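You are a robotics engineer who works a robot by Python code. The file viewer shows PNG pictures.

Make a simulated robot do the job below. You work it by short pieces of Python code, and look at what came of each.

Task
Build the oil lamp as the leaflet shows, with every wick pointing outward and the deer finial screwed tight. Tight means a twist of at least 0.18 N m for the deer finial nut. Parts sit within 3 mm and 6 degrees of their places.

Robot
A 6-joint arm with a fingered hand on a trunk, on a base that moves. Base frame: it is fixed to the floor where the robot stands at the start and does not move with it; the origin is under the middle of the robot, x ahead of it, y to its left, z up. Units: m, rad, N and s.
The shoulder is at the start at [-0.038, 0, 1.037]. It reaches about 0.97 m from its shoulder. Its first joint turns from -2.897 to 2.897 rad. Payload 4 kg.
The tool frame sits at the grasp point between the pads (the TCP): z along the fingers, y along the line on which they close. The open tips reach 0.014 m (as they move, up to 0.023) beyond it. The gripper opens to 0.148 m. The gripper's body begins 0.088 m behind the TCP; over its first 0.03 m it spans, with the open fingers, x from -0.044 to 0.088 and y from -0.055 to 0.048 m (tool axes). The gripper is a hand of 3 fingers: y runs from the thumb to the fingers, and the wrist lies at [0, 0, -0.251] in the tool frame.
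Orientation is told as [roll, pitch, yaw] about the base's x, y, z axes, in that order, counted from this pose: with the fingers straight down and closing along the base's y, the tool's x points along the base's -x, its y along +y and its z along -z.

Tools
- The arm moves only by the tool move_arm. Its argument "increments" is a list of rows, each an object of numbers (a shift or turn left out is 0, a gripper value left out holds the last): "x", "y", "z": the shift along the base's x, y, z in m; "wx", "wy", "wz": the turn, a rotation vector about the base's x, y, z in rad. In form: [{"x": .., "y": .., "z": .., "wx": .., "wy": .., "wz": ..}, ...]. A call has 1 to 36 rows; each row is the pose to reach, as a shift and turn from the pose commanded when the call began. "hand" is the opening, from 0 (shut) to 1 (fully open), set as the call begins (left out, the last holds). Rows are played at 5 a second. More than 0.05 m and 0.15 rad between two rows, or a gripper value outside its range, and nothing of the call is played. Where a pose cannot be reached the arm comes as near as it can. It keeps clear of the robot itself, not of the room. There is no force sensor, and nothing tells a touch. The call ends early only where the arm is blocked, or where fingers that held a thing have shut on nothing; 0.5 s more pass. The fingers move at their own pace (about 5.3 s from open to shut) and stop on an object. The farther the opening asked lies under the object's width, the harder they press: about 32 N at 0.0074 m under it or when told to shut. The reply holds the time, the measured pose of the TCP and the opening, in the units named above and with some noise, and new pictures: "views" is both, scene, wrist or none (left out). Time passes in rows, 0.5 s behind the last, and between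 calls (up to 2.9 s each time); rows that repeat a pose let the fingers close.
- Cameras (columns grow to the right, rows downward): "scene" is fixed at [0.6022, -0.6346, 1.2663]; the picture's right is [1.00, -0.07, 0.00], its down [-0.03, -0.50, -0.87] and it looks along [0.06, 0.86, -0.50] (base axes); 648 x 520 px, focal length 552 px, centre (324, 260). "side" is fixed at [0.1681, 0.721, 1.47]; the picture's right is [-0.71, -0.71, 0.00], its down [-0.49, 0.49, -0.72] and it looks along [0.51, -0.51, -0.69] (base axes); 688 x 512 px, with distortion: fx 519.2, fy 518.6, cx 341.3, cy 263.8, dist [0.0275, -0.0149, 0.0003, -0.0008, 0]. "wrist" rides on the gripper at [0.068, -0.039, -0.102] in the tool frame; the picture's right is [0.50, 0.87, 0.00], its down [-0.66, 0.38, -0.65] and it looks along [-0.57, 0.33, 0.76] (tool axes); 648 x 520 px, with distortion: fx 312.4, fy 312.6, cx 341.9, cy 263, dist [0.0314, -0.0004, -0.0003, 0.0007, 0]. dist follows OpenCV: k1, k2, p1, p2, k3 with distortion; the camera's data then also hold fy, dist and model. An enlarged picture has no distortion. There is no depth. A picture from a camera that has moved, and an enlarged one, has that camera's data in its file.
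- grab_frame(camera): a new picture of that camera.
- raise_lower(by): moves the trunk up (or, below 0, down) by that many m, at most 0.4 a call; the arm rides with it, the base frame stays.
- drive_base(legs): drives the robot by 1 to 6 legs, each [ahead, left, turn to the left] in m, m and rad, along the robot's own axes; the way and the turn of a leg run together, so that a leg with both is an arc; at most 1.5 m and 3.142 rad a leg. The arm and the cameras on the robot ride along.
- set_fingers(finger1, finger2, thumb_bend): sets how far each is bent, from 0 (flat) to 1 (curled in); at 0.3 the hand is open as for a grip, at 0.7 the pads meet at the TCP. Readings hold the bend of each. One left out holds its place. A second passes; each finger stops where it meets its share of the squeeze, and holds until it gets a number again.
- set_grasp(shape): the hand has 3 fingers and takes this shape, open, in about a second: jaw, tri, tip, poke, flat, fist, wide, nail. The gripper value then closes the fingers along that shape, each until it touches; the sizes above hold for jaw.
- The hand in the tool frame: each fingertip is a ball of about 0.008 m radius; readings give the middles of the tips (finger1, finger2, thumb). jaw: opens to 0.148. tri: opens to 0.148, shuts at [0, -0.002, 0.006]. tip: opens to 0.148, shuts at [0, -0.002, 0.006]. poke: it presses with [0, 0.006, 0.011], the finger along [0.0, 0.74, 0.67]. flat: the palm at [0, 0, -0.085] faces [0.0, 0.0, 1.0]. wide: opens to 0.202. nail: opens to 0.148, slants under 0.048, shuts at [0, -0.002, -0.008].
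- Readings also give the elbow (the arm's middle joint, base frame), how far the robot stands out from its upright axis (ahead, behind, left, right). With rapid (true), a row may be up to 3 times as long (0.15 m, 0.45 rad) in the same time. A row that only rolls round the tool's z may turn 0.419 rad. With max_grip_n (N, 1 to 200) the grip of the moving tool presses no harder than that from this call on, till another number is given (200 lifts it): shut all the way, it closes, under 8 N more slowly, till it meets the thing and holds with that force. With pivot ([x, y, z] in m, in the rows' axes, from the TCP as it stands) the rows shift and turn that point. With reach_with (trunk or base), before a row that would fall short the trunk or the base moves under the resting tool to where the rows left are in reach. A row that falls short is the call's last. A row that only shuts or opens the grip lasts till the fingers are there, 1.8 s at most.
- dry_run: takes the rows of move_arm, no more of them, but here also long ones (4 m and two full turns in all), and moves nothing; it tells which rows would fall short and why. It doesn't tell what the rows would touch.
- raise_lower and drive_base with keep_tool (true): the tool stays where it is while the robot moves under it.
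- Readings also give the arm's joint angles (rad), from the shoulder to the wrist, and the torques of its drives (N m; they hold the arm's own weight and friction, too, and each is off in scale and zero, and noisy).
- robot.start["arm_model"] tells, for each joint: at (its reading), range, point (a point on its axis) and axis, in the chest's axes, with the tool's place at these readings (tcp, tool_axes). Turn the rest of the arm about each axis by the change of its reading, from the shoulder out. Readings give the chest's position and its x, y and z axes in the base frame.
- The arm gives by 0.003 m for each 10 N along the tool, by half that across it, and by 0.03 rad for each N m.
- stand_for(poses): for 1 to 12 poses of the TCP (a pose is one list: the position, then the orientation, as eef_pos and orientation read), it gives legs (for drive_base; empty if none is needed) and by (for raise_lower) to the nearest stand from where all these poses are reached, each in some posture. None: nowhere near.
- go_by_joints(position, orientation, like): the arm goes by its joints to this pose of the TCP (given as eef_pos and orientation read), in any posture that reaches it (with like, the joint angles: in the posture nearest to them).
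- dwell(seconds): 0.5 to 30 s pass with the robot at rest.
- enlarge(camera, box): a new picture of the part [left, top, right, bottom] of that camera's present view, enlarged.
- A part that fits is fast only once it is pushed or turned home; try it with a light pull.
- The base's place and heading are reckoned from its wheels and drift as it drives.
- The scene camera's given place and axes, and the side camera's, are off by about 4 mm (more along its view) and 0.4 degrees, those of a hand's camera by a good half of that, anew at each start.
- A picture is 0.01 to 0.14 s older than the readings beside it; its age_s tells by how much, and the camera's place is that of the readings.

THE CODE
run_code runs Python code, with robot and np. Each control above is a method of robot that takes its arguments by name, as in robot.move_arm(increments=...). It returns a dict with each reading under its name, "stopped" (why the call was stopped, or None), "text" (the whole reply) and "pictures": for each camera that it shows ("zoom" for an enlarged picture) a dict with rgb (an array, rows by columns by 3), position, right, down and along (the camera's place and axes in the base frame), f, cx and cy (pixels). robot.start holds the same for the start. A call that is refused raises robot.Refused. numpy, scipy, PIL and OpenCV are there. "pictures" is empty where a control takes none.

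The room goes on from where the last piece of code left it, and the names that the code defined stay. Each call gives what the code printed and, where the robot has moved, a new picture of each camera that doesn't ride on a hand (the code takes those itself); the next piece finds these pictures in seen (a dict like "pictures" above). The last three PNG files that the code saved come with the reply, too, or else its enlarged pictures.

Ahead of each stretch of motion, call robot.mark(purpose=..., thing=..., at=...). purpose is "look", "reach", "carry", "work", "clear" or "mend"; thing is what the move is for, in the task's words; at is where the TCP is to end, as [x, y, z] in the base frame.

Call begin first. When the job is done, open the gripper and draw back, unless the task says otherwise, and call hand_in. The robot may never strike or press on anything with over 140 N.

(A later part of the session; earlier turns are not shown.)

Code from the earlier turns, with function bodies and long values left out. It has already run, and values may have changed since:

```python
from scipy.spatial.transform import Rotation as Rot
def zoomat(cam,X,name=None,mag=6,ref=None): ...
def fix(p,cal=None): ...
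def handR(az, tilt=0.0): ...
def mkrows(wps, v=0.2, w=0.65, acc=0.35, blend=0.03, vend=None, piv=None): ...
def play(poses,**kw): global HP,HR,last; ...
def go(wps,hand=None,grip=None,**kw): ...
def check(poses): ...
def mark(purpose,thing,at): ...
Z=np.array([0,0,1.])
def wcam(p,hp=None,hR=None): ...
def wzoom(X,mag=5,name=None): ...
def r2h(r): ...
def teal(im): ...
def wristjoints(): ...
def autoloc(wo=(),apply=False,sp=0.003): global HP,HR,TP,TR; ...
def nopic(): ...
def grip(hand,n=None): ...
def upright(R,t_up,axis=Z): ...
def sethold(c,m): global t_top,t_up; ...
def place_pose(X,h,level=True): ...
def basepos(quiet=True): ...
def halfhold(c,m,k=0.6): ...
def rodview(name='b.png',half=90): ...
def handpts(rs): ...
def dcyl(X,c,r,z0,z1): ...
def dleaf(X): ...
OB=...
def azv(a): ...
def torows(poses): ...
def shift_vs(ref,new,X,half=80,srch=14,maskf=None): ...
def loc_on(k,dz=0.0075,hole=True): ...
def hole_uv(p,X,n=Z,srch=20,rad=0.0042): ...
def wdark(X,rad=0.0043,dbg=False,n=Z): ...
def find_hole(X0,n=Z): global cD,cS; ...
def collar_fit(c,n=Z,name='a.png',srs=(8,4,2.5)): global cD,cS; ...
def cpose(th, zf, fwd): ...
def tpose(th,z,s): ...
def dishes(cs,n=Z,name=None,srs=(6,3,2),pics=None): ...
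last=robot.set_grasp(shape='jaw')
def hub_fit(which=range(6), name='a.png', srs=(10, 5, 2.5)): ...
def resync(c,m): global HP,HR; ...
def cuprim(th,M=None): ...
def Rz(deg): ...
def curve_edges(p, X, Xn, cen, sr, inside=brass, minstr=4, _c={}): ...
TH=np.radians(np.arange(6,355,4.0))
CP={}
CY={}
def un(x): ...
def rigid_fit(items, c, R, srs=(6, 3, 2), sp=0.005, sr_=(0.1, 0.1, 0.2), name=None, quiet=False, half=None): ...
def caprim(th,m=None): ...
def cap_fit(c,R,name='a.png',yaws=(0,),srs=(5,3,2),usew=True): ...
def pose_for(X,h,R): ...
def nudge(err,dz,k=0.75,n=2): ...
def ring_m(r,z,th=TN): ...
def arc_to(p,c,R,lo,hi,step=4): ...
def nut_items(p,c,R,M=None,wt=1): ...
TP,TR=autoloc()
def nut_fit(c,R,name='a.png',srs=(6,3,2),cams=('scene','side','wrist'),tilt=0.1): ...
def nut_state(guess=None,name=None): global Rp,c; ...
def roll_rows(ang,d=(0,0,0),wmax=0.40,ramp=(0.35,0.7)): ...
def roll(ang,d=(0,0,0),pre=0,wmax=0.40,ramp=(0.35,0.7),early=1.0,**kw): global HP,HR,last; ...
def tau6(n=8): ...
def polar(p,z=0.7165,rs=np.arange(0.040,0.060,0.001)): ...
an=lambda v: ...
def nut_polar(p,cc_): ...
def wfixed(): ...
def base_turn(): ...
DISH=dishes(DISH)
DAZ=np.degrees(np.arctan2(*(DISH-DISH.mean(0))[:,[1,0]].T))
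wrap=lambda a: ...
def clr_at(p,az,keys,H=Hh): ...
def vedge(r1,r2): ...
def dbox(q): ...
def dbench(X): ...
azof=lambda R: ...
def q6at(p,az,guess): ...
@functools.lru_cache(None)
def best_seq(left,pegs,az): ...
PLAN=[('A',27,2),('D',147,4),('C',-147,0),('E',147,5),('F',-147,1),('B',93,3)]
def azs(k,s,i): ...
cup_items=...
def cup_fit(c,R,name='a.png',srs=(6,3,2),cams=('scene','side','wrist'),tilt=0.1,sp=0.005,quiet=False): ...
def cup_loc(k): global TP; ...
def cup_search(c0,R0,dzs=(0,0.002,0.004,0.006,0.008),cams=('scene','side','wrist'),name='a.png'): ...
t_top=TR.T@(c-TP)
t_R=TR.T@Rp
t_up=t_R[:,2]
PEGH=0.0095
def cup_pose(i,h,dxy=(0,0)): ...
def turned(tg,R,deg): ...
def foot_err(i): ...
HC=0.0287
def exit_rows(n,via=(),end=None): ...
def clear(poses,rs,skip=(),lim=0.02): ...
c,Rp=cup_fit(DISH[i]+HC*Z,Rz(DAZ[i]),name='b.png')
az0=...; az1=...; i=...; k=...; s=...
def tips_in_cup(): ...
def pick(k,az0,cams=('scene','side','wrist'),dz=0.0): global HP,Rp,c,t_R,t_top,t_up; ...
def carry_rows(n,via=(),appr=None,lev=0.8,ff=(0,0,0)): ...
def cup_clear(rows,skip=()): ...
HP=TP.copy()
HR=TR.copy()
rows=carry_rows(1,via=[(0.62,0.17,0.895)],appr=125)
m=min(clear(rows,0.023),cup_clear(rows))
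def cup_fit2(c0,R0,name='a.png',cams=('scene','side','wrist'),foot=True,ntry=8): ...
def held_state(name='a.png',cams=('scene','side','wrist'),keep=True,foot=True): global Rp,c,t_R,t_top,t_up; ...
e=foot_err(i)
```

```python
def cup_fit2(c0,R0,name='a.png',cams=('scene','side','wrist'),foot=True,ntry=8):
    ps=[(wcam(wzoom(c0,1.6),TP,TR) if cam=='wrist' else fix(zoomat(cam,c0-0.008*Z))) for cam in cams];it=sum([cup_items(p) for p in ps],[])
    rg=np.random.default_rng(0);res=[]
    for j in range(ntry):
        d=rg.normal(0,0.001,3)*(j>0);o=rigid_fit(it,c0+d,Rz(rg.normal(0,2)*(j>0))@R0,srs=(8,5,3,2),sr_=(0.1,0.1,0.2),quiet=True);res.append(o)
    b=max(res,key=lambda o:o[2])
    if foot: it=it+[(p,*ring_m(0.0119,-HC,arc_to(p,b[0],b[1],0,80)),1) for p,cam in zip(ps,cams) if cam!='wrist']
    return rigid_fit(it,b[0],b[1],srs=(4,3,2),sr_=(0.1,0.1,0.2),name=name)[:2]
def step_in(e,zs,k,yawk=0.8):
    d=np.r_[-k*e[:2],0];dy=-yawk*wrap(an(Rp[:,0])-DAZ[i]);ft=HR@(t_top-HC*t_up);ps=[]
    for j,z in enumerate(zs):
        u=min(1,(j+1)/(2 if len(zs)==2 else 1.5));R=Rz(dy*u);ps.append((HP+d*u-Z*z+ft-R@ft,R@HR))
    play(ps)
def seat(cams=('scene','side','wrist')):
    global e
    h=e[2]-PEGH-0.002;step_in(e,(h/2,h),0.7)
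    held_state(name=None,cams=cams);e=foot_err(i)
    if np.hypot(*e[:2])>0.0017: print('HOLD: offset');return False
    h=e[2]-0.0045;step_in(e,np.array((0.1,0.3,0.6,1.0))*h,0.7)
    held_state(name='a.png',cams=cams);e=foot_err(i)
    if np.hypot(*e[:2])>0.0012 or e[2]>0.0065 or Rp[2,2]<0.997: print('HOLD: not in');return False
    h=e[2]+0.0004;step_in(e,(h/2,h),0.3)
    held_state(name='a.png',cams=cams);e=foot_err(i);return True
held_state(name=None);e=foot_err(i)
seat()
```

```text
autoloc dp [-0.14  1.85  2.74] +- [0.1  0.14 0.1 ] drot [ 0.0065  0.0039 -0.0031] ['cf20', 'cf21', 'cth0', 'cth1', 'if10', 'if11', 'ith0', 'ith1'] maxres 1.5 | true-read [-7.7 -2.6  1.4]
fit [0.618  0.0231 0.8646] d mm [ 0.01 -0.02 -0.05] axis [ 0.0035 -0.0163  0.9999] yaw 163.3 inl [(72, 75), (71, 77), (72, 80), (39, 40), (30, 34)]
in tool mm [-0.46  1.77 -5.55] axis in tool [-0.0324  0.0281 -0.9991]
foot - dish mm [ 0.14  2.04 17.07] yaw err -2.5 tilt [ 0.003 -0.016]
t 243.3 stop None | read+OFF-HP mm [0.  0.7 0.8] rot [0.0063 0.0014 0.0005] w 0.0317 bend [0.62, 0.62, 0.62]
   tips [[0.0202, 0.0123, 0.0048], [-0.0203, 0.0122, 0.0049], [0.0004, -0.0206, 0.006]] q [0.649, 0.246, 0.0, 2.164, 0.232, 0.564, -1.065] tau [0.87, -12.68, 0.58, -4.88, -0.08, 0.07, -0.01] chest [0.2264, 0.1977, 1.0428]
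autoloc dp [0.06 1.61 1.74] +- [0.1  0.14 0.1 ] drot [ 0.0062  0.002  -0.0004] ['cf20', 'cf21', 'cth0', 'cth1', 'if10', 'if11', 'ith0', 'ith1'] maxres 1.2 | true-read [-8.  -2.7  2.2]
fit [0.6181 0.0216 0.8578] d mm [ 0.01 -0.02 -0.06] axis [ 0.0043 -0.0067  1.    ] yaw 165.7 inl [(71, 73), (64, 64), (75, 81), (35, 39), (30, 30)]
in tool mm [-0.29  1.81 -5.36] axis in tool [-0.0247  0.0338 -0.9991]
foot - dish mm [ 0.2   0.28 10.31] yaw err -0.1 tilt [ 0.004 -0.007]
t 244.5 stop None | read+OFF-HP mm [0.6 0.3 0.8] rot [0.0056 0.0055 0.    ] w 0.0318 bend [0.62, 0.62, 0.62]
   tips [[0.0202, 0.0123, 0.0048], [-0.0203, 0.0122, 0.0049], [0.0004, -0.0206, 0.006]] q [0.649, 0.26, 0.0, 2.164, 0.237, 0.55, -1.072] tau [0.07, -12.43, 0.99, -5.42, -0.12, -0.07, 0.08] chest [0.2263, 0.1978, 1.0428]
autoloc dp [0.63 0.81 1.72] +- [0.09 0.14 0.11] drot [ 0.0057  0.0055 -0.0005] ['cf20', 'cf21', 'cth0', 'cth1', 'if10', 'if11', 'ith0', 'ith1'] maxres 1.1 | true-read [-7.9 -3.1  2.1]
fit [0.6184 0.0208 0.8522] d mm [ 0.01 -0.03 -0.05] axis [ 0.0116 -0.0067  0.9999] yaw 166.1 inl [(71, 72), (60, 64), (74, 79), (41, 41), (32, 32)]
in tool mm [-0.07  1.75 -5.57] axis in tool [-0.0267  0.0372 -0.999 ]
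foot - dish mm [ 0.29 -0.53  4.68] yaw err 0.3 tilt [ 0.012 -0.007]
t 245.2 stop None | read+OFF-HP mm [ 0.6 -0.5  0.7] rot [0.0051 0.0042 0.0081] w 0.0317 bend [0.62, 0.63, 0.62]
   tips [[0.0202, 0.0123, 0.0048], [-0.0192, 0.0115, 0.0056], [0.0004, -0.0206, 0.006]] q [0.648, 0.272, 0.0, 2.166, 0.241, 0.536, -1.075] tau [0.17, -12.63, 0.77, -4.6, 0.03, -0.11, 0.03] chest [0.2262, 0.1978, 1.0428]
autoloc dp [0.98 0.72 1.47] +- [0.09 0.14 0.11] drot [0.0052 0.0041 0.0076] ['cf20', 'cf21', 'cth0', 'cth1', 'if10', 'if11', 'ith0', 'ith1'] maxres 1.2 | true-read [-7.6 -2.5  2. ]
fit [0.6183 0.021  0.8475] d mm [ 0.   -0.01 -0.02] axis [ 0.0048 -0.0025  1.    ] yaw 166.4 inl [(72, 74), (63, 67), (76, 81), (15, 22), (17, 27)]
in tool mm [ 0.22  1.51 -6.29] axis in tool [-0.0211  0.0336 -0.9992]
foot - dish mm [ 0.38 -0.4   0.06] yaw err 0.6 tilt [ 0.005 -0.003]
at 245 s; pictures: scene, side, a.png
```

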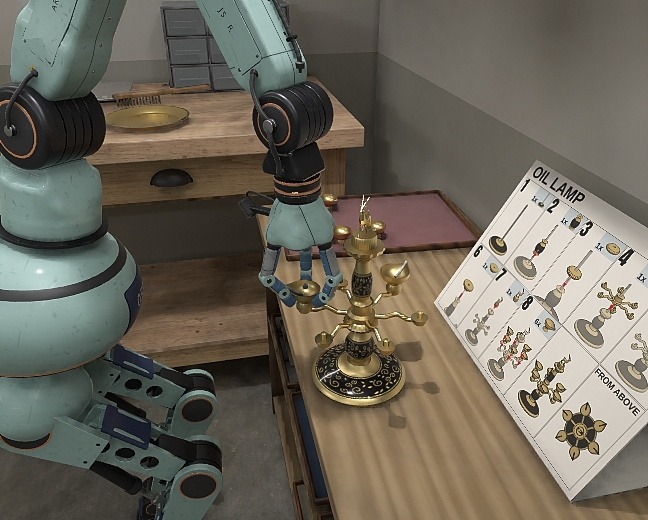

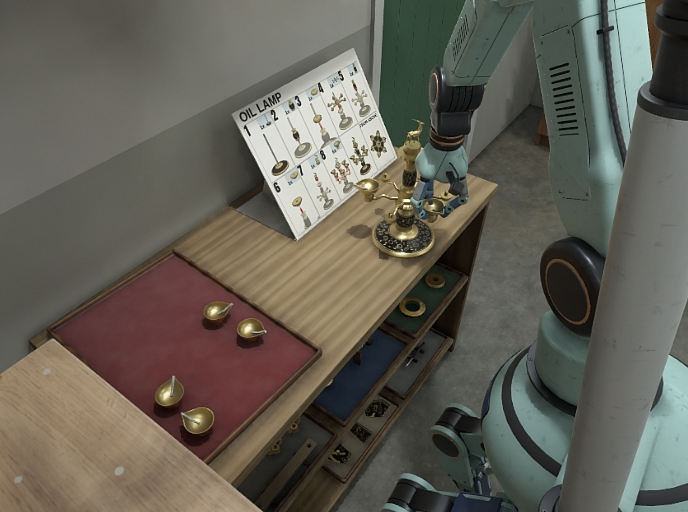

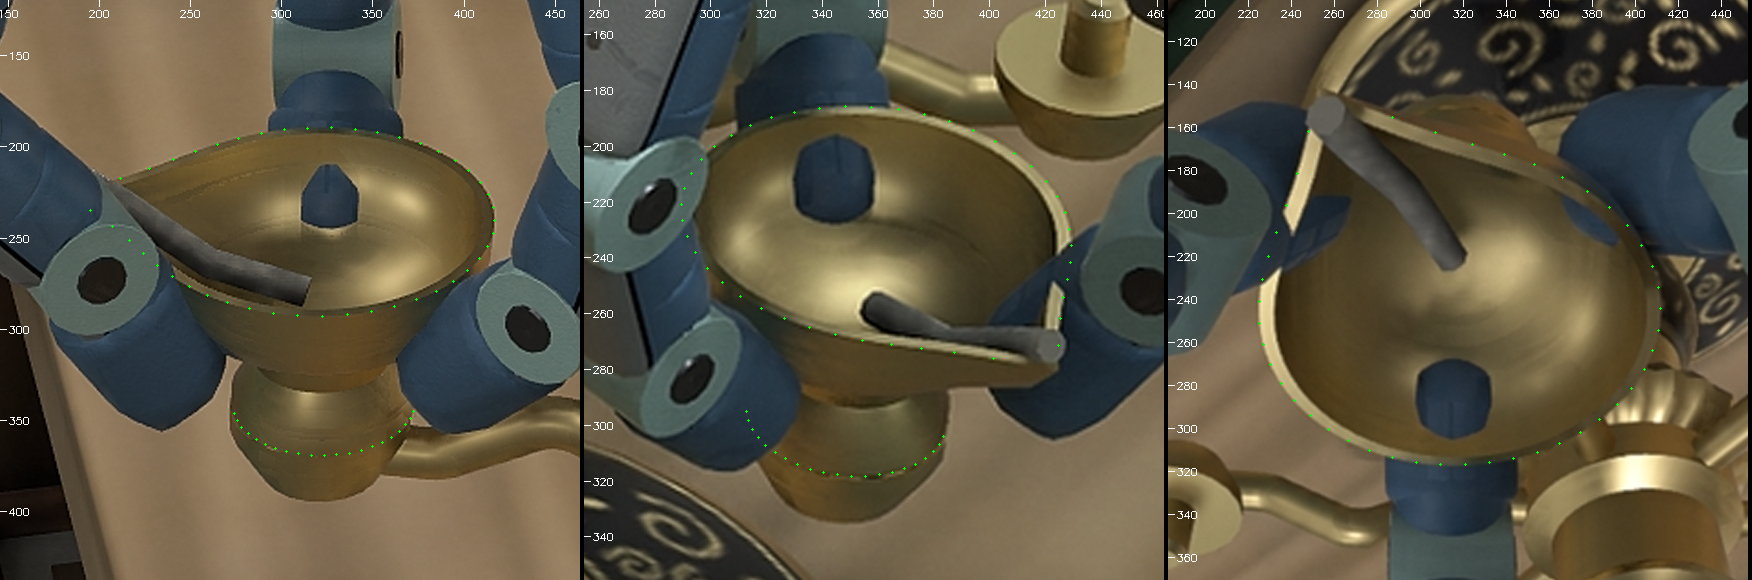

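```python
def exit_rows(n,via=(),end=None,out=None,rotk=None):
    k,s,i=PLAN[n];sgn=-1 if s in (27,147) else 1
    az=azof(HR);az=az+360*np.round((azs(*PLAN[n])[1]-az)/360)
    cen=np.r_[(c-TP)[:2]*0.6,0]
    rot=(float(np.clip(abs(wrap(DAZ[i]-az-{27:60,147:180,-147:180,93:60}[s]))-29,1,11)) if rotk is None else rotk)*sgn
    p1=HP+cen+(c[2]-TP[2]+0.027)*Z;p2=p1+0.045*azv(DAZ[i] if out is None else out)+0.016*Z
    wps=[(HP+cen+0.010*Z,Rz(0.6*rot)@HR),(p1,Rz(rot)@HR),(p2,handR(az+rot))]
    if n+1<len(PLAN):
        a0=azs(*PLAN[n+1])[0];hov=CP[PLAN[n+1][0]]+0.022*Z;pts=[p2]+[np.array(v,float) for v in via]+[hov+0.05*Z]
    else: a0=az+rot;pts=[p2,np.array(end,float)]
    L=np.r_[0,np.cumsum([np.linalg.norm(b-a) for a,b in zip(pts,pts[1:])])]
    for q,l in zip(pts[1:],L[1:]): wps.append((q,handR(az+rot+(a0-az-rot)*l/L[-1])))
    if n+1<len(PLAN): wps.append((hov,handR(a0)))
    return mkrows(wps,v=0.22,w=0.7,acc=0.2,blend=0.025,vend=0.18)
def release(n):
    global c,Rp,e,HP,HR
    OB['cupL%d'%i]=(DISH[i],0.0225,0.835,0.848);OB['spL%d'%i]=(DISH[i]+0.027*azv(DAZ[i]),0.007,0.842,0.852)
    mark('clear','oil cup',HP+0.04*azv(DAZ[i])+0.048*Z)
    grip(r2h(0.0358))
    autoloc();c,Rp=cup_fit2(DISH[i]+HC*Z,Rz(DAZ[i]),name='b.png',foot=False,ntry=3);e=foot_err(i)
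    HP=TP.copy();HR=TR.copy()
    return abs(e[2])<0.0006 and abs(wrap(an(Rp[:,0])-DAZ[i]))<2.5
def leave(n,**kw):
    global k,s,i,az0,az1,rows
    rows=exit_rows(n,**kw);Q=check(rows);m=clear(rows,[np.hypot(*t[:2]) for t in last['fingertips']])
    if m<0.002 or np.abs(Q[:,5]).max()>2.94 or len(rows)>36: print('NOT leaving');return False
    if n+1<len(PLAN): mark('reach','oil cup',CP[PLAN[n+1][0]])
    play(rows);cup_fit(DISH[i]+HC*Z,Rz(DAZ[i]),name='a.png',cams=('scene',))
    if n+1<len(PLAN): k,s,i=PLAN[n+1];az0,az1=azs(k,s,i);cup_loc(k)
    return True
if release(1): leave(1,via=[(0.63,0.18,0.89)],out=125)
```

```text
t 246.4 stop None | read+OFF-HP mm [ 0.6 -0.4  0.4] rot [0.0051 0.0042 0.0061] w 0.0559 bend [0.55, 0.55, 0.55]
   tips [[0.0311, 0.0179, 0.0063], [-0.0298, 0.0173, 0.0058], [0.0, -0.0343, 0.0058]] q [0.648, 0.272, 0.0, 2.166, 0.243, 0.536, -1.075] tau [0.79, -12.75, 0.8, -4.61, -0.07, -0.03, 0.02] chest [0.2263, 0.1978, 1.0428]
autoloc dp [1.16 0.79 1.19] +- [0.1  0.14 0.1 ] drot [0.0051 0.0042 0.0057] ['cf20', 'cf21', 'cth0', 'cth1', 'if10', 'if11', 'ith0', 'ith1'] maxres 2.2 | true-read [-7.4 -2.5  2. ]
fit [0.6181 0.0211 0.8476] d mm [-0.01 -0.    0.  ] axis [-0.0004 -0.0002  1.    ] yaw 166.3 inl [(81, 81), (84, 86), (80, 82)]
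foot - dish mm [ 0.34 -0.4   0.12] yaw err 0.4 tilt [-0. -0.]
19 rows; qmin [-0.2539  0.0855  1.4481 -0.0658  0.5432 -1.0532  0.    ] qmax [ 0.6484  0.7484  2.2322  0.2373  0.8296 -0.2009  0.    ]
clear mm {'hubL': ((15.9), 0, 19), 'cupC': ((10.8), 18, 30), 'spC': ((7.7), 18, 30), 'slim1': ((11.8), 0, 24), 'slim2': ((14.2), 0, 24), 'slim3': ((16.6), 0, 24), 'slim4': ((16.0), 2, 24), 'cap1': ((9.9), 2, 24), 'cap2': ((5.0), 3, 24), 'nut': ((18.1), 2, 26), 'deerL': ((19.7), 2, 53), 'dish4': ((18.9), 0, 30), 'arm40': ((14.3), 0, 15), 'arm41': ((9.3), 0, 15), 'arm42': ((6.5), 0, 15), 'arm43': ((6.6), 0, 15), 'arm44': ((9.5), 0, 15), 'cupL4': ((3.1), 2, 30), 'spL4': ((3.0), 2, 30)}
t 250.7 stop None | read+OFF-HP mm [-0.2  1.3 -1.6] rot [-0.0016 -0.0012 -0.0109] w 0.0559 bend [0.55, 0.55, 0.55]
   tips [[0.0311, 0.0179, 0.0063], [-0.0298, 0.0173, 0.0058], [0.0, -0.0343, 0.0058]] q [-0.257, 0.752, 0.0, 1.447, -0.068, 0.764, -0.185] tau [-1.56, -19.6, 0.67, -5.76, -0.04, -0.13, -0.01] chest [0.2263, 0.1978, 1.0428]
fit [0.6186 0.0262 0.8448] d mm [ 0.77  4.66 -2.71] axis [0.0233 0.0133 0.9996] yaw 170.5 inl [(69, 82)]
autoloc dp [-0.39 -0.06 -0.42] +- [0.26 0.15 0.28] drot [-0.0018 -0.0013 -0.0109] ['cf20', 'cf21', 'if10', 'if11', 'ith0', 'ith1'] maxres 2.2 | true-read [-8.2 -5.1  2.4]
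wrist says mm [-0.02  0.06  0.55]
hand - cup mm [-0.39 -0.08 21.31]
at 251 s; pictures: scene, side, b.png, a.png
```

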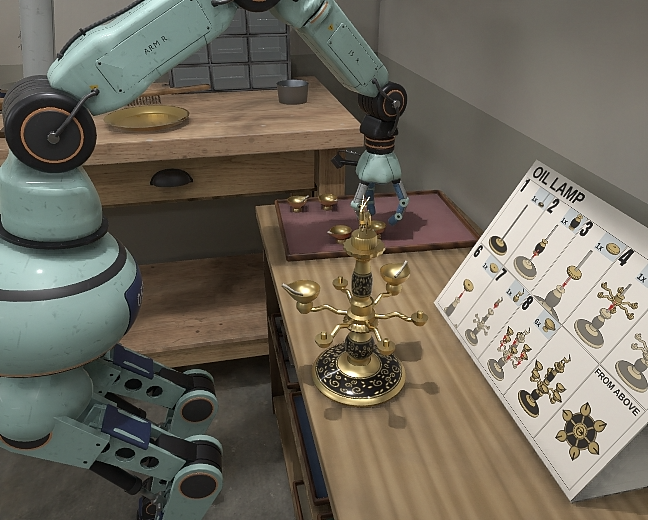

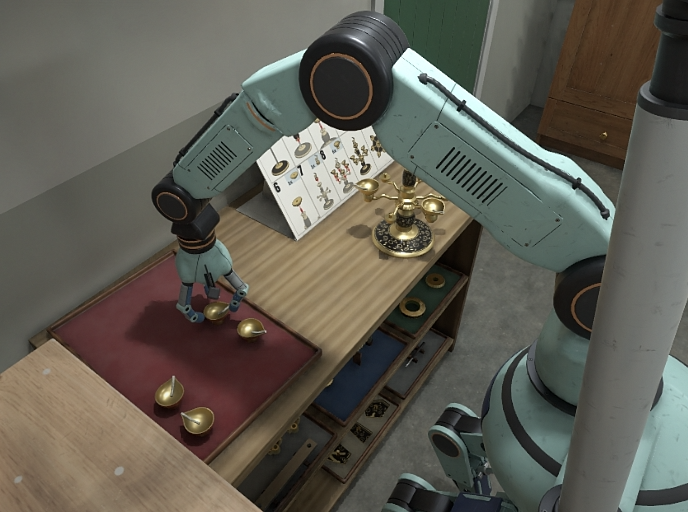

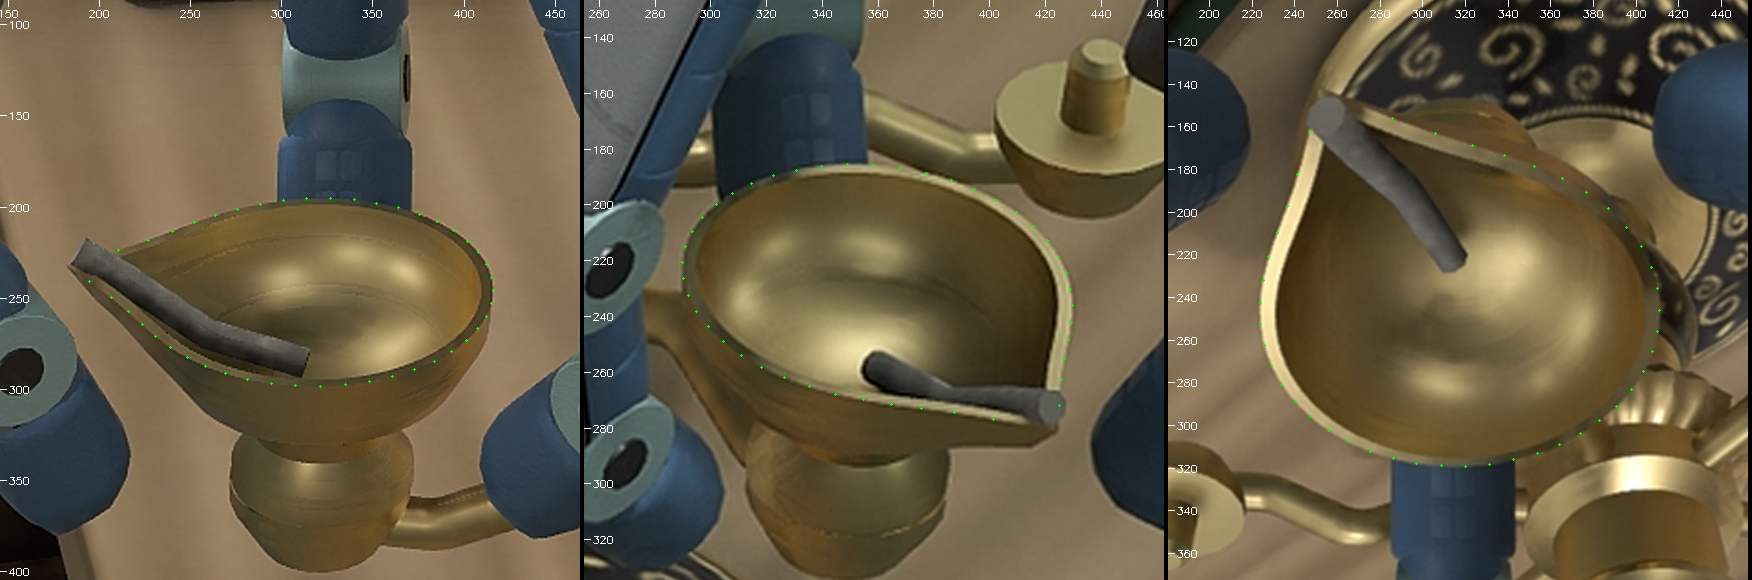

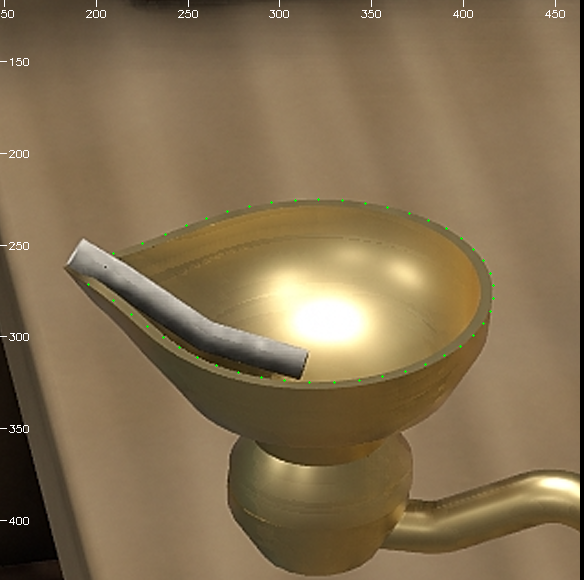

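```python
def placed(js,name=None,cams=('scene','side')):
    for j in js:
        cc,RR=cup_fit2(DISH[j]+HC*Z,Rz(DAZ[j]),name=name,cams=cams,foot=False,ntry=4)
        print('  peg',j,'off mm',np.round((cc-HC*RR[:,2]-DISH[j])*1000,2),'yaw err',round(wrap(an(RR[:,0])-DAZ[j]),1),'tilt deg',round(np.degrees(np.arccos(min(1,RR[2,2]))),2))
placed([2,4])
pick(k,az0,cams=('side','wrist'),dz=-0.002)
OB.pop('cup'+k,None);OB.pop('sp'+k,None)
HP=TP.copy();HR=TR.copy()
for via,ap in (([(0.835,0.16,0.90),(0.835,-0.05,0.90)],-35),([(0.59,0.10,0.905),(0.585,-0.03,0.905),(0.64,-0.11,0.895)],-105)):
    rows=carry_rows(2,via=via,appr=ap);check(rows);clear(rows,0.023,lim=0.03);cup_clear(rows)
```

```text
fit [0.7536 0.0598 0.8476] d mm [ 0. -0.  0.] axis [-0.0002 -0.0013  1.    ] yaw 46.1 inl [(86, 87), (83, 83)]
  peg 2 off mm [-0.13 -0.12  0.14] yaw err 0.3 tilt deg 0.07
fit [0.6181 0.0211 0.8476] d mm [-0.  0. -0.] axis [-0.0007 -0.0011  1.    ] yaw 166.3 inl [(87, 87), (85, 86)]
  peg 4 off mm [ 0.34 -0.41  0.11] yaw err 0.4 tilt deg 0.07
t 251.9 stop None | read+OFF-HP mm [ 0.5  1.4 -2.5] rot [-0.0004 -0.0028 -0.0109] w 0.0559 bend [0.55, 0.55, 0.55]
   tips [[0.0311, 0.0179, 0.0063], [-0.0298, 0.0173, 0.0058], [0.0, -0.0343, 0.0058]] q [-0.255, 0.794, 0.0, 1.44, -0.072, 0.728, -0.183] tau [-1.91, -19.56, 0.59, -5.17, -0.11, -0.09, 0.0] chest [0.2263, 0.1978, 1.0428]
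autoloc dp [-0.02 -0.08  0.26] +- [0.24 0.14 0.26] drot [-0.0007 -0.0028 -0.0108] ['cf20', 'cf21', 'if10', 'if11', 'ith0', 'ith1'] maxres 1.8 | true-read [-8.6 -5.2  4. ]
wrist says mm [0.13 0.11 0.1 ]
hand - cup mm [-0.09 -0.14 -1.79]
t 253.6 stop None | read+OFF-HP mm [ 0.3  1.4 -2.9] rot [-0.0016 -0.0012 -0.0109] w 0.0334 bend [0.62, 0.62, 0.61]
   tips [[0.0207, 0.0121, 0.0051], [-0.0195, 0.0117, 0.0053], [-0.0003, -0.022, 0.0047]] q [-0.255, 0.794, 0.0, 1.44, -0.072, 0.728, -0.183] tau [-1.93, -20.1, 0.65, -5.48, -0.05, -0.01, 0.06] chest [0.2264, 0.1978, 1.0428]
autoloc dp [ 0.08 -0.15 -0.55] +- [0.28 0.15 0.31] drot [-0.0019 -0.0012 -0.0108] ['cf20', 'cf21', 'if10', 'if11', 'ith0', 'ith1'] maxres 2.6 | true-read [-8.3 -5.3  3.6]
fit [0.7872 0.4381 0.7393] d mm [ 0.38  0.06 -0.97] axis [-0.0084 -0.0032  1.    ] yaw -106.6 inl [(55, 63), (69, 78)]
in tool mm [ 0.08  1.12 -4.21]
tips in cup (r,z,az) [(23.3, -9.4, -154), (22.2, -9.6, 82), (23.2, -8.7, -35)]
25 rows; qmin [-0.2521  0.5241  1.1913 -0.0707  0.7381 -1.9883  0.    ] qmax [ 0.7241  0.7829  1.6238  0.1514  1.1295 -0.1859  0.    ]
clear mm {'cupB': ((20.3), 0, 36), 'slim1': ((17.8), 24, 8), 'slim2': ((17.8), 24, 9), 'slim3': ((18.9), 24, 9), 'slim4': ((15.9), 24, 9), 'cap1': ((10.5), 24, 11), 'cap2': ((5.6), 24, 11), 'nut': ((18.9), 24, 12), 'deerL': ((16.9), 22, 49), 'head': ((17.0), 22, 49), 'peg0': ((20.6), 24, 0), 'dish0': ((25.3), 24, 0), 'arm00': ((29.8), 24, 1), 'arm01': ((24.6), 24, 0), 'arm02': ((20.5), 24, 0), 'arm03': ((18.1), 24, 0), 'arm04': ((17.4), 24, 0)}
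cup clear {'peg0': (9, 24), 'dish0': (14, 24), 'arm03': (14, 24), 'arm04': (8, 24)}
27 rows; qmin [-0.2522  0.039   1.4432 -0.0706  0.6357 -2.1136  0.    ] qmax [ 0.8605  0.7824  2.2526  0.1932  0.9149 -0.186   0.    ]
clear mm {'cupB': ((20.3), 0, 36), 'slim1': ((17.8), 26, 8), 'slim2': ((17.8), 26, 9), 'slim3': ((18.9), 26, 9), 'slim4': ((15.9), 26, 9), 'cap1': ((10.5), 26, 11), 'cap2': ((5.6), 26, 11), 'nut': ((18.9), 26, 12), 'deerL': ((16.9), 24, 49), 'head': ((16.9), 24, 49), 'peg0': ((20.6), 26, 0), 'dish0': ((25.3), 26, 0), 'arm00': ((29.8), 26, 1), 'arm01': ((24.6), 26, 0), 'arm02': ((20.5), 26, 0), 'arm03': ((18.1), 26, 0), 'arm04': ((17.4), 26, 0)}
cup clear {'peg0': (9, 26), 'dish0': (14, 26), 'arm03': (14, 26), 'arm04': (8, 26)}
at 254 s; pictures: scene, side, a.png
```

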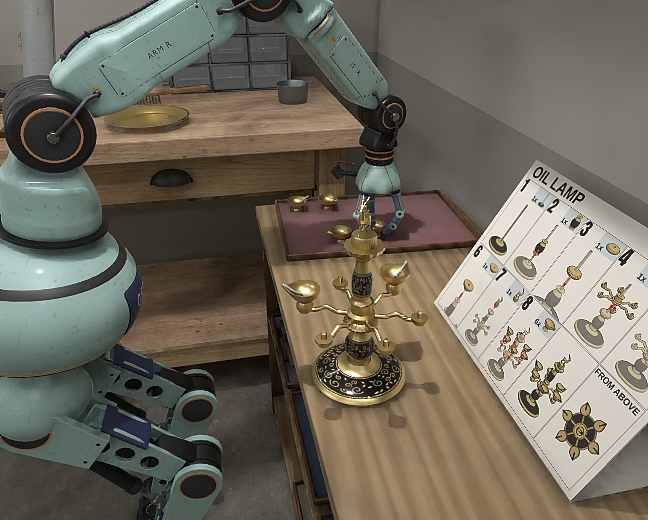

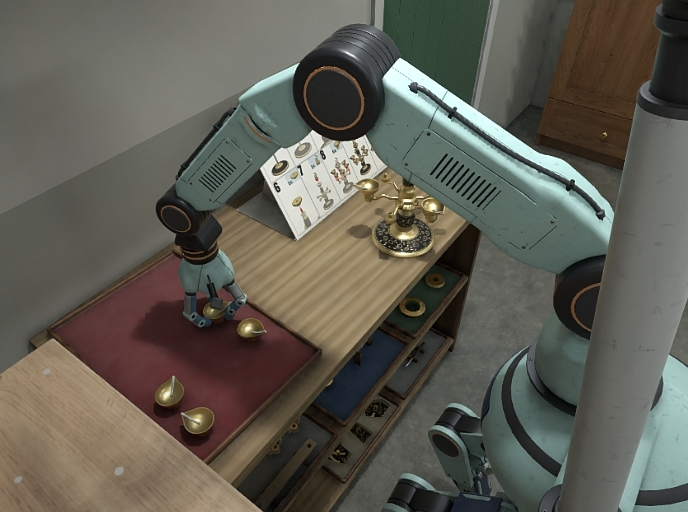

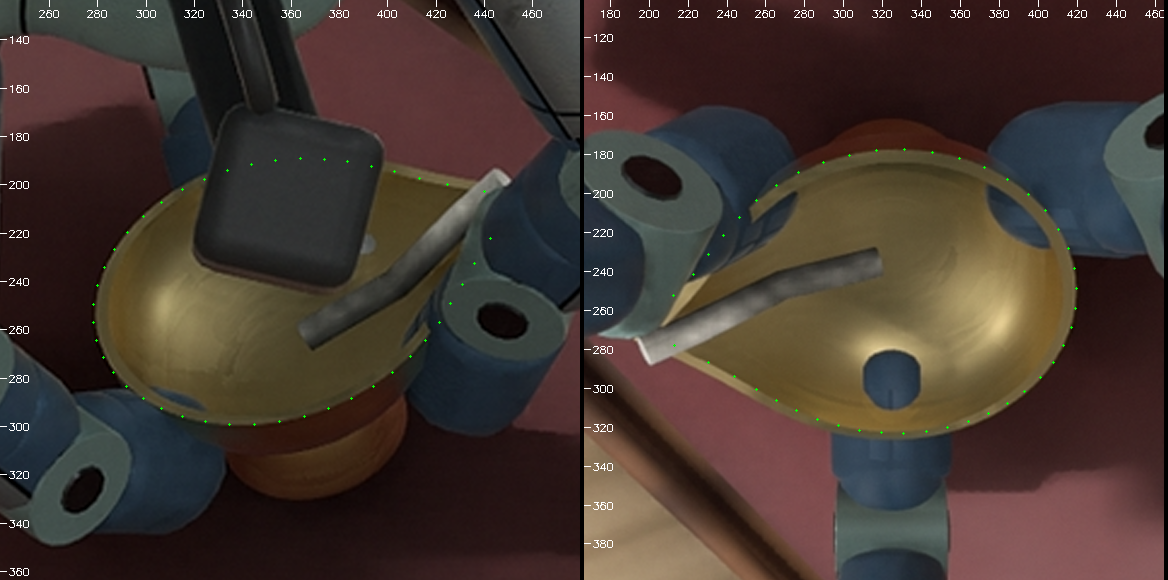

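```python
rows=carry_rows(2,via=[(0.835,0.16,0.90),(0.835,-0.05,0.90)],appr=-35,ff=(0,-0.0005,-0.001));clear(rows,0.023,lim=0.06,skip=[o for o in OB if o[:3] in('arm','peg','dis')])
mark('carry','oil cup',DISH[i]+0.024*Z)
play(rows);held_state();e=foot_err(i)
```

```text
clear mm {'collarL': ((47.4), 24, 0), 'hubL': ((30.0), 24, 4), 'cupB': ((20.3), 0, 36), 'spB': ((51.2), 0, 39), 'slim1': ((18.1), 24, 8), 'slim2': ((18.1), 24, 9), 'slim3': ((19.4), 24, 9), 'slim4': ((16.6), 24, 9), 'cap1': ((11.1), 24, 11), 'cap2': ((6.5), 24, 11), 'nut': ((19.5), 24, 12), 'deerL': ((17.4), 22, 49), 'head': ((17.6), 22, 49), 'cupL2': ((55.7), 14, 0), 'spL2': ((51.1), 13, 0)}
t 259.1 stop None | read+OFF-HP mm [ 0.  -1.3 -0.1] rot [0.0006 0.0016 0.0079] w 0.0339 bend [0.62, 0.62, 0.61]
   tips [[0.0197, 0.0116, 0.0045], [-0.0195, 0.0117, 0.0053], [0.0, -0.0225, 0.0048]] q [0.721, 0.532, 0.0, 1.618, 0.15, 0.857, -1.888] tau [1.73, -17.22, 0.73, -5.74, -0.1, -0.16, -0.01] chest [0.2264, 0.1978, 1.0428]
autoloc dp [0.52 0.16 1.6 ] +- [0.11 0.16 0.12] drot [0.0005 0.0018 0.0076] ['cf10', 'cf11', 'cf20', 'cf21', 'if20', 'ith0', 'ith1'] maxres 2.1 | true-read [-7.5 -2.2  2.9]
fit [ 0.7192 -0.0778  0.8633] d mm [-0.02 -0.02 -0.02] axis [-0.0256  0.0436  0.9987] yaw -70.2 inl [(47, 52), (20, 36), (70, 77), (2, 11), (16, 17)]
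in tool mm [ 0.48  0.49 -5.18] axis in tool [ 0.0403  0.0259 -0.9988]
foot - dish mm [ 0.66 -2.09 16.12] yaw err 3.9 tilt [-0.026  0.044]
at 259 s; pictures: scene, side, a.png
```

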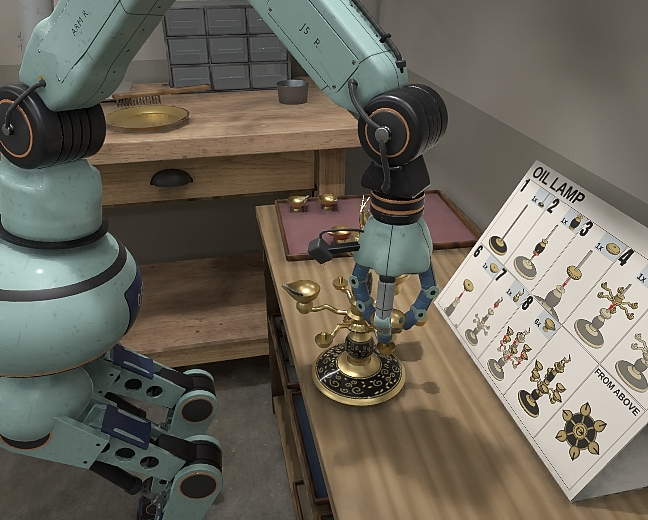

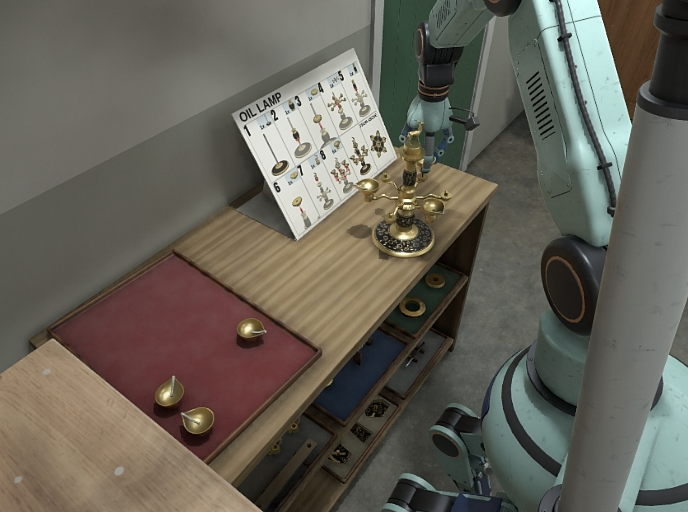

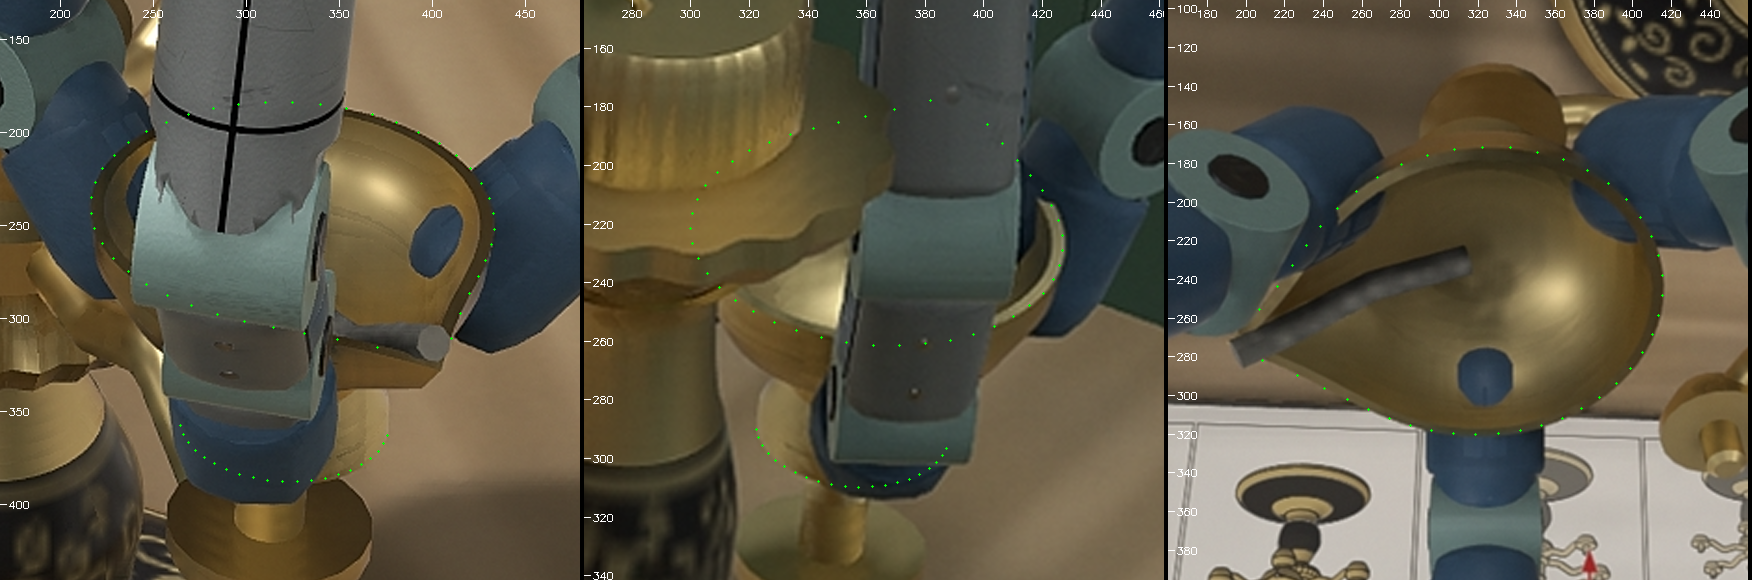

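```python
def cup_fit2(c0,R0,name='a.png',cams=('scene','side','wrist'),foot=True,ntry=8):
    ps=[(wcam(wzoom(c0,1.6),TP,TR) if cam=='wrist' else fix(zoomat(cam,c0-0.008*Z))) for cam in cams];it=sum([cup_items(p) for p in ps],[])
    rg=np.random.default_rng(0);res=[]
    for j in range(ntry):
        d=rg.normal(0,0.001,3)*(j>0);o=rigid_fit(it,c0+d,Rz(rg.normal(0,2)*(j>0))@R0,srs=(8,5,3,2),sr_=(0.1,0.1,0.2),quiet=True);res.append(o)
    b=max(res,key=lambda o:o[2])
    if foot: it=it+[(p,*ring_m(0.0119,-HC,arc_to(p,b[0],b[1],0,40 if cam=='wrist' else 90,3)),1) for p,cam in zip(ps,cams)]
    return rigid_fit(it,b[0],b[1],srs=(4,3,2),sr_=(0.1,0.1,0.2),name=name)[:2]
def step_in(e,zs,k,yawk=0.8,lev=0.0):
    d=np.r_[-k*e[:2],0];dy=-yawk*wrap(an(Rp[:,0])-DAZ[i]);ft=HR@(t_top-HC*t_up);ps=[];tv=np.cross(Rp[:,2],Z)*lev
    for j,z in enumerate(zs):
        u=min(1,(j+1)/(2 if len(zs)==2 else 1.5));R=Rz(dy*u)@Rot.from_rotvec(tv*u).as_matrix();ps.append((HP+d*u-Z*z+ft-R@ft,R@HR))
    play(ps)
held_state(name=None);e=foot_err(i)
h=e[2]-PEGH-0.002;step_in(e,(h/2,h),0.7,lev=0.7)
held_state();e=foot_err(i)
```

```text
autoloc dp [0.53 0.17 1.6 ] +- [0.11 0.16 0.12] drot [0.0005 0.0018 0.0076] ['cf10', 'cf11', 'cf20', 'cf21', 'if20', 'ith0', 'ith1'] maxres 2.1 | true-read [-7.5 -2.2  2.9]
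fit [ 0.7192 -0.0778  0.8633] d mm [-0.05 -0.02  0.04] axis [-0.0245  0.0433  0.9988] yaw -70.3 inl [(47, 52), (20, 34), (66, 76), (6, 17), (26, 26), (23, 24)]
in tool mm [ 0.48  0.5  -5.16] axis in tool [ 0.0392  0.026  -0.9989]
foot - dish mm [ 0.64 -2.08 16.1 ] yaw err 3.9 tilt [-0.025  0.043]
t 260.1 stop None | read+OFF-HP mm [-0.4 -1.3  1.2] rot [ 0.0029 -0.0038  0.0046] w 0.0343 bend [0.62, 0.62, 0.61]
   tips [[0.0197, 0.0116, 0.0045], [-0.0195, 0.0117, 0.0053], [0.0, -0.0225, 0.0048]] q [0.728, 0.552, 0.0, 1.6, 0.176, 0.885, -1.854] tau [1.72, -17.51, 0.74, -5.83, -0.04, -0.07, 0.03] chest [0.2264, 0.1978, 1.0428]
autoloc dp [-0.45  0.96  1.15] +- [0.11 0.15 0.12] drot [ 0.0025 -0.0037  0.0047] ['cf10', 'cf11', 'cf20', 'cf21', 'if20', 'ith0', 'ith1'] maxres 1.4 | true-read [-8.  -1.4  1.1]
fit [ 0.7183 -0.0765  0.8586] d mm [ 0.04  0.02 -0.1 ] axis [-0.0107 -0.0001  0.9999] yaw -74.7 inl [(47, 49), (34, 41), (70, 74), (21, 24), (22, 22), (24, 26)]
in tool mm [ 0.43  0.44 -5.45] axis in tool [ 0.0338  0.0155 -0.9993]
foot - dish mm [-0.67  0.47 11.33] yaw err -0.6 tilt [-0.011 -0.   ]
at 260 s; pictures: scene, side, a.png
```

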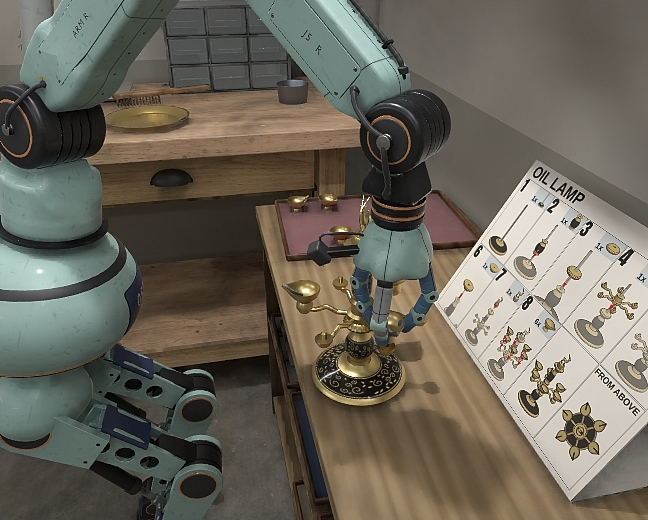

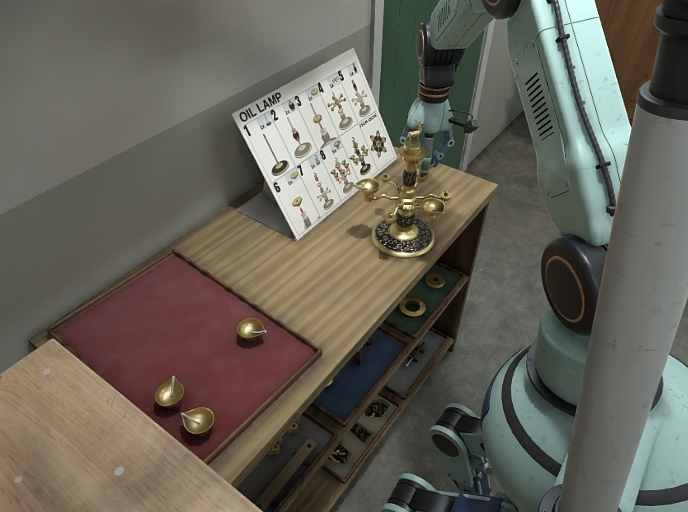

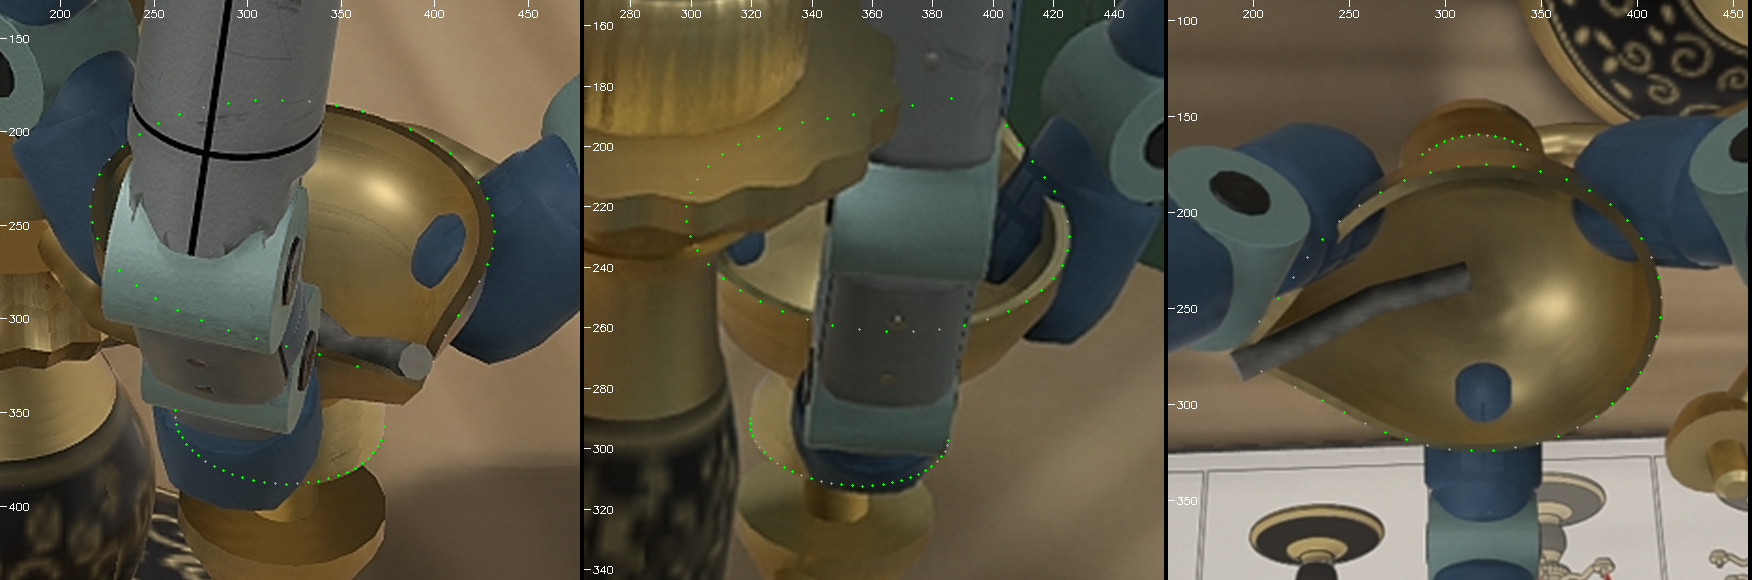

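```python
def seat2(cams=('scene','side','wrist'),k1=0.6):
    global e
    if np.hypot(*e[:2])>0.0017: print('HOLD: offset');return False
    h=e[2]-0.0045;step_in(e,np.array((0.1,0.3,0.6,1.0))*h,k1)
    held_state(name='a.png',cams=cams);e=foot_err(i)
    if np.hypot(*e[:2])>0.0012 or e[2]>0.0065 or Rp[2,2]<0.997: print('HOLD: not in');return False
    h=e[2]+0.0004;step_in(e,(h/2,h),0.3)
    held_state(name='a.png',cams=cams);e=foot_err(i);return True
seat2()
```

```text
t 261.3 stop None | read+OFF-HP mm [ 0.1 -1.2 -0.2] rot [ 0.0023 -0.0025  0.0022] w 0.0348 bend [0.63, 0.62, 0.61]
   tips [[0.018, 0.0121, 0.005], [-0.0204, 0.0105, 0.0054], [0.0, -0.0225, 0.0048]] q [0.726, 0.565, 0.0, 1.599, 0.178, 0.873, -1.862] tau [1.37, -17.33, 0.76, -6.2, -0.22, 0.04, 0.06] chest [0.2263, 0.1978, 1.0428]
autoloc dp [-0.13  0.    0.24] +- [0.11 0.16 0.12] drot [ 0.0018 -0.0018  0.0022] ['cf10', 'cf11', 'cf20', 'cf21', 'ith0', 'ith1'] maxres 1.5 | true-read [-8.2 -2.5  1.7]
fit [ 0.7192 -0.078   0.8515] d mm [ 0.12  0.15 -0.23] axis [-0.0126 -0.0125  0.9998] yaw -77.0 inl [(49, 52), (35, 46), (71, 74), (26, 26), (12, 23), (25, 26)]
in tool mm [ 0.19  0.3  -6.16] axis in tool [ 0.0326  0.002  -0.9995]
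foot - dish mm [ 0.3  -0.65  4.29] yaw err -2.9 tilt [-0.013 -0.012]
t 262.1 stop None | read+OFF-HP mm [ 0.1 -0.2 -0.7] rot [ 0.0043 -0.003   0.0061] w 0.0328 bend [0.62, 0.62, 0.61]
   tips [[0.0186, 0.011, 0.0053], [-0.0199, 0.0113, 0.0056], [-0.0009, -0.0225, 0.0055]] q [0.724, 0.574, 0.0, 1.599, 0.178, 0.866, -1.906] tau [1.45, -16.98, 0.81, -5.85, -0.14, -0.02, -0.01] chest [0.2263, 0.1978, 1.0428]
autoloc dp [-0.02  0.28  1.  ] +- [0.11 0.15 0.12] drot [ 0.0041 -0.0022  0.0056] ['cf10', 'cf11', 'cf20', 'cf21', 'ith0', 'ith1'] maxres 1.4 | true-read [-8.1 -3.2  2.9]
fit [ 0.7194 -0.077   0.8474] d mm [ 0.01 -0.01 -0.  ] axis [-0.0018  0.0016  1.    ] yaw -73.0 inl [(43, 56), (28, 36), (74, 75), (11, 16), (18, 21), (7, 9)]
in tool mm [ 0.16  0.83 -5.95] axis in tool [ 0.0279  0.0214 -0.9994]
foot - dish mm [ 0.21 -0.12  0.16] yaw err 1.2 tilt [-0.002  0.002]
at 262 s; pictures: scene, side, a.png
```

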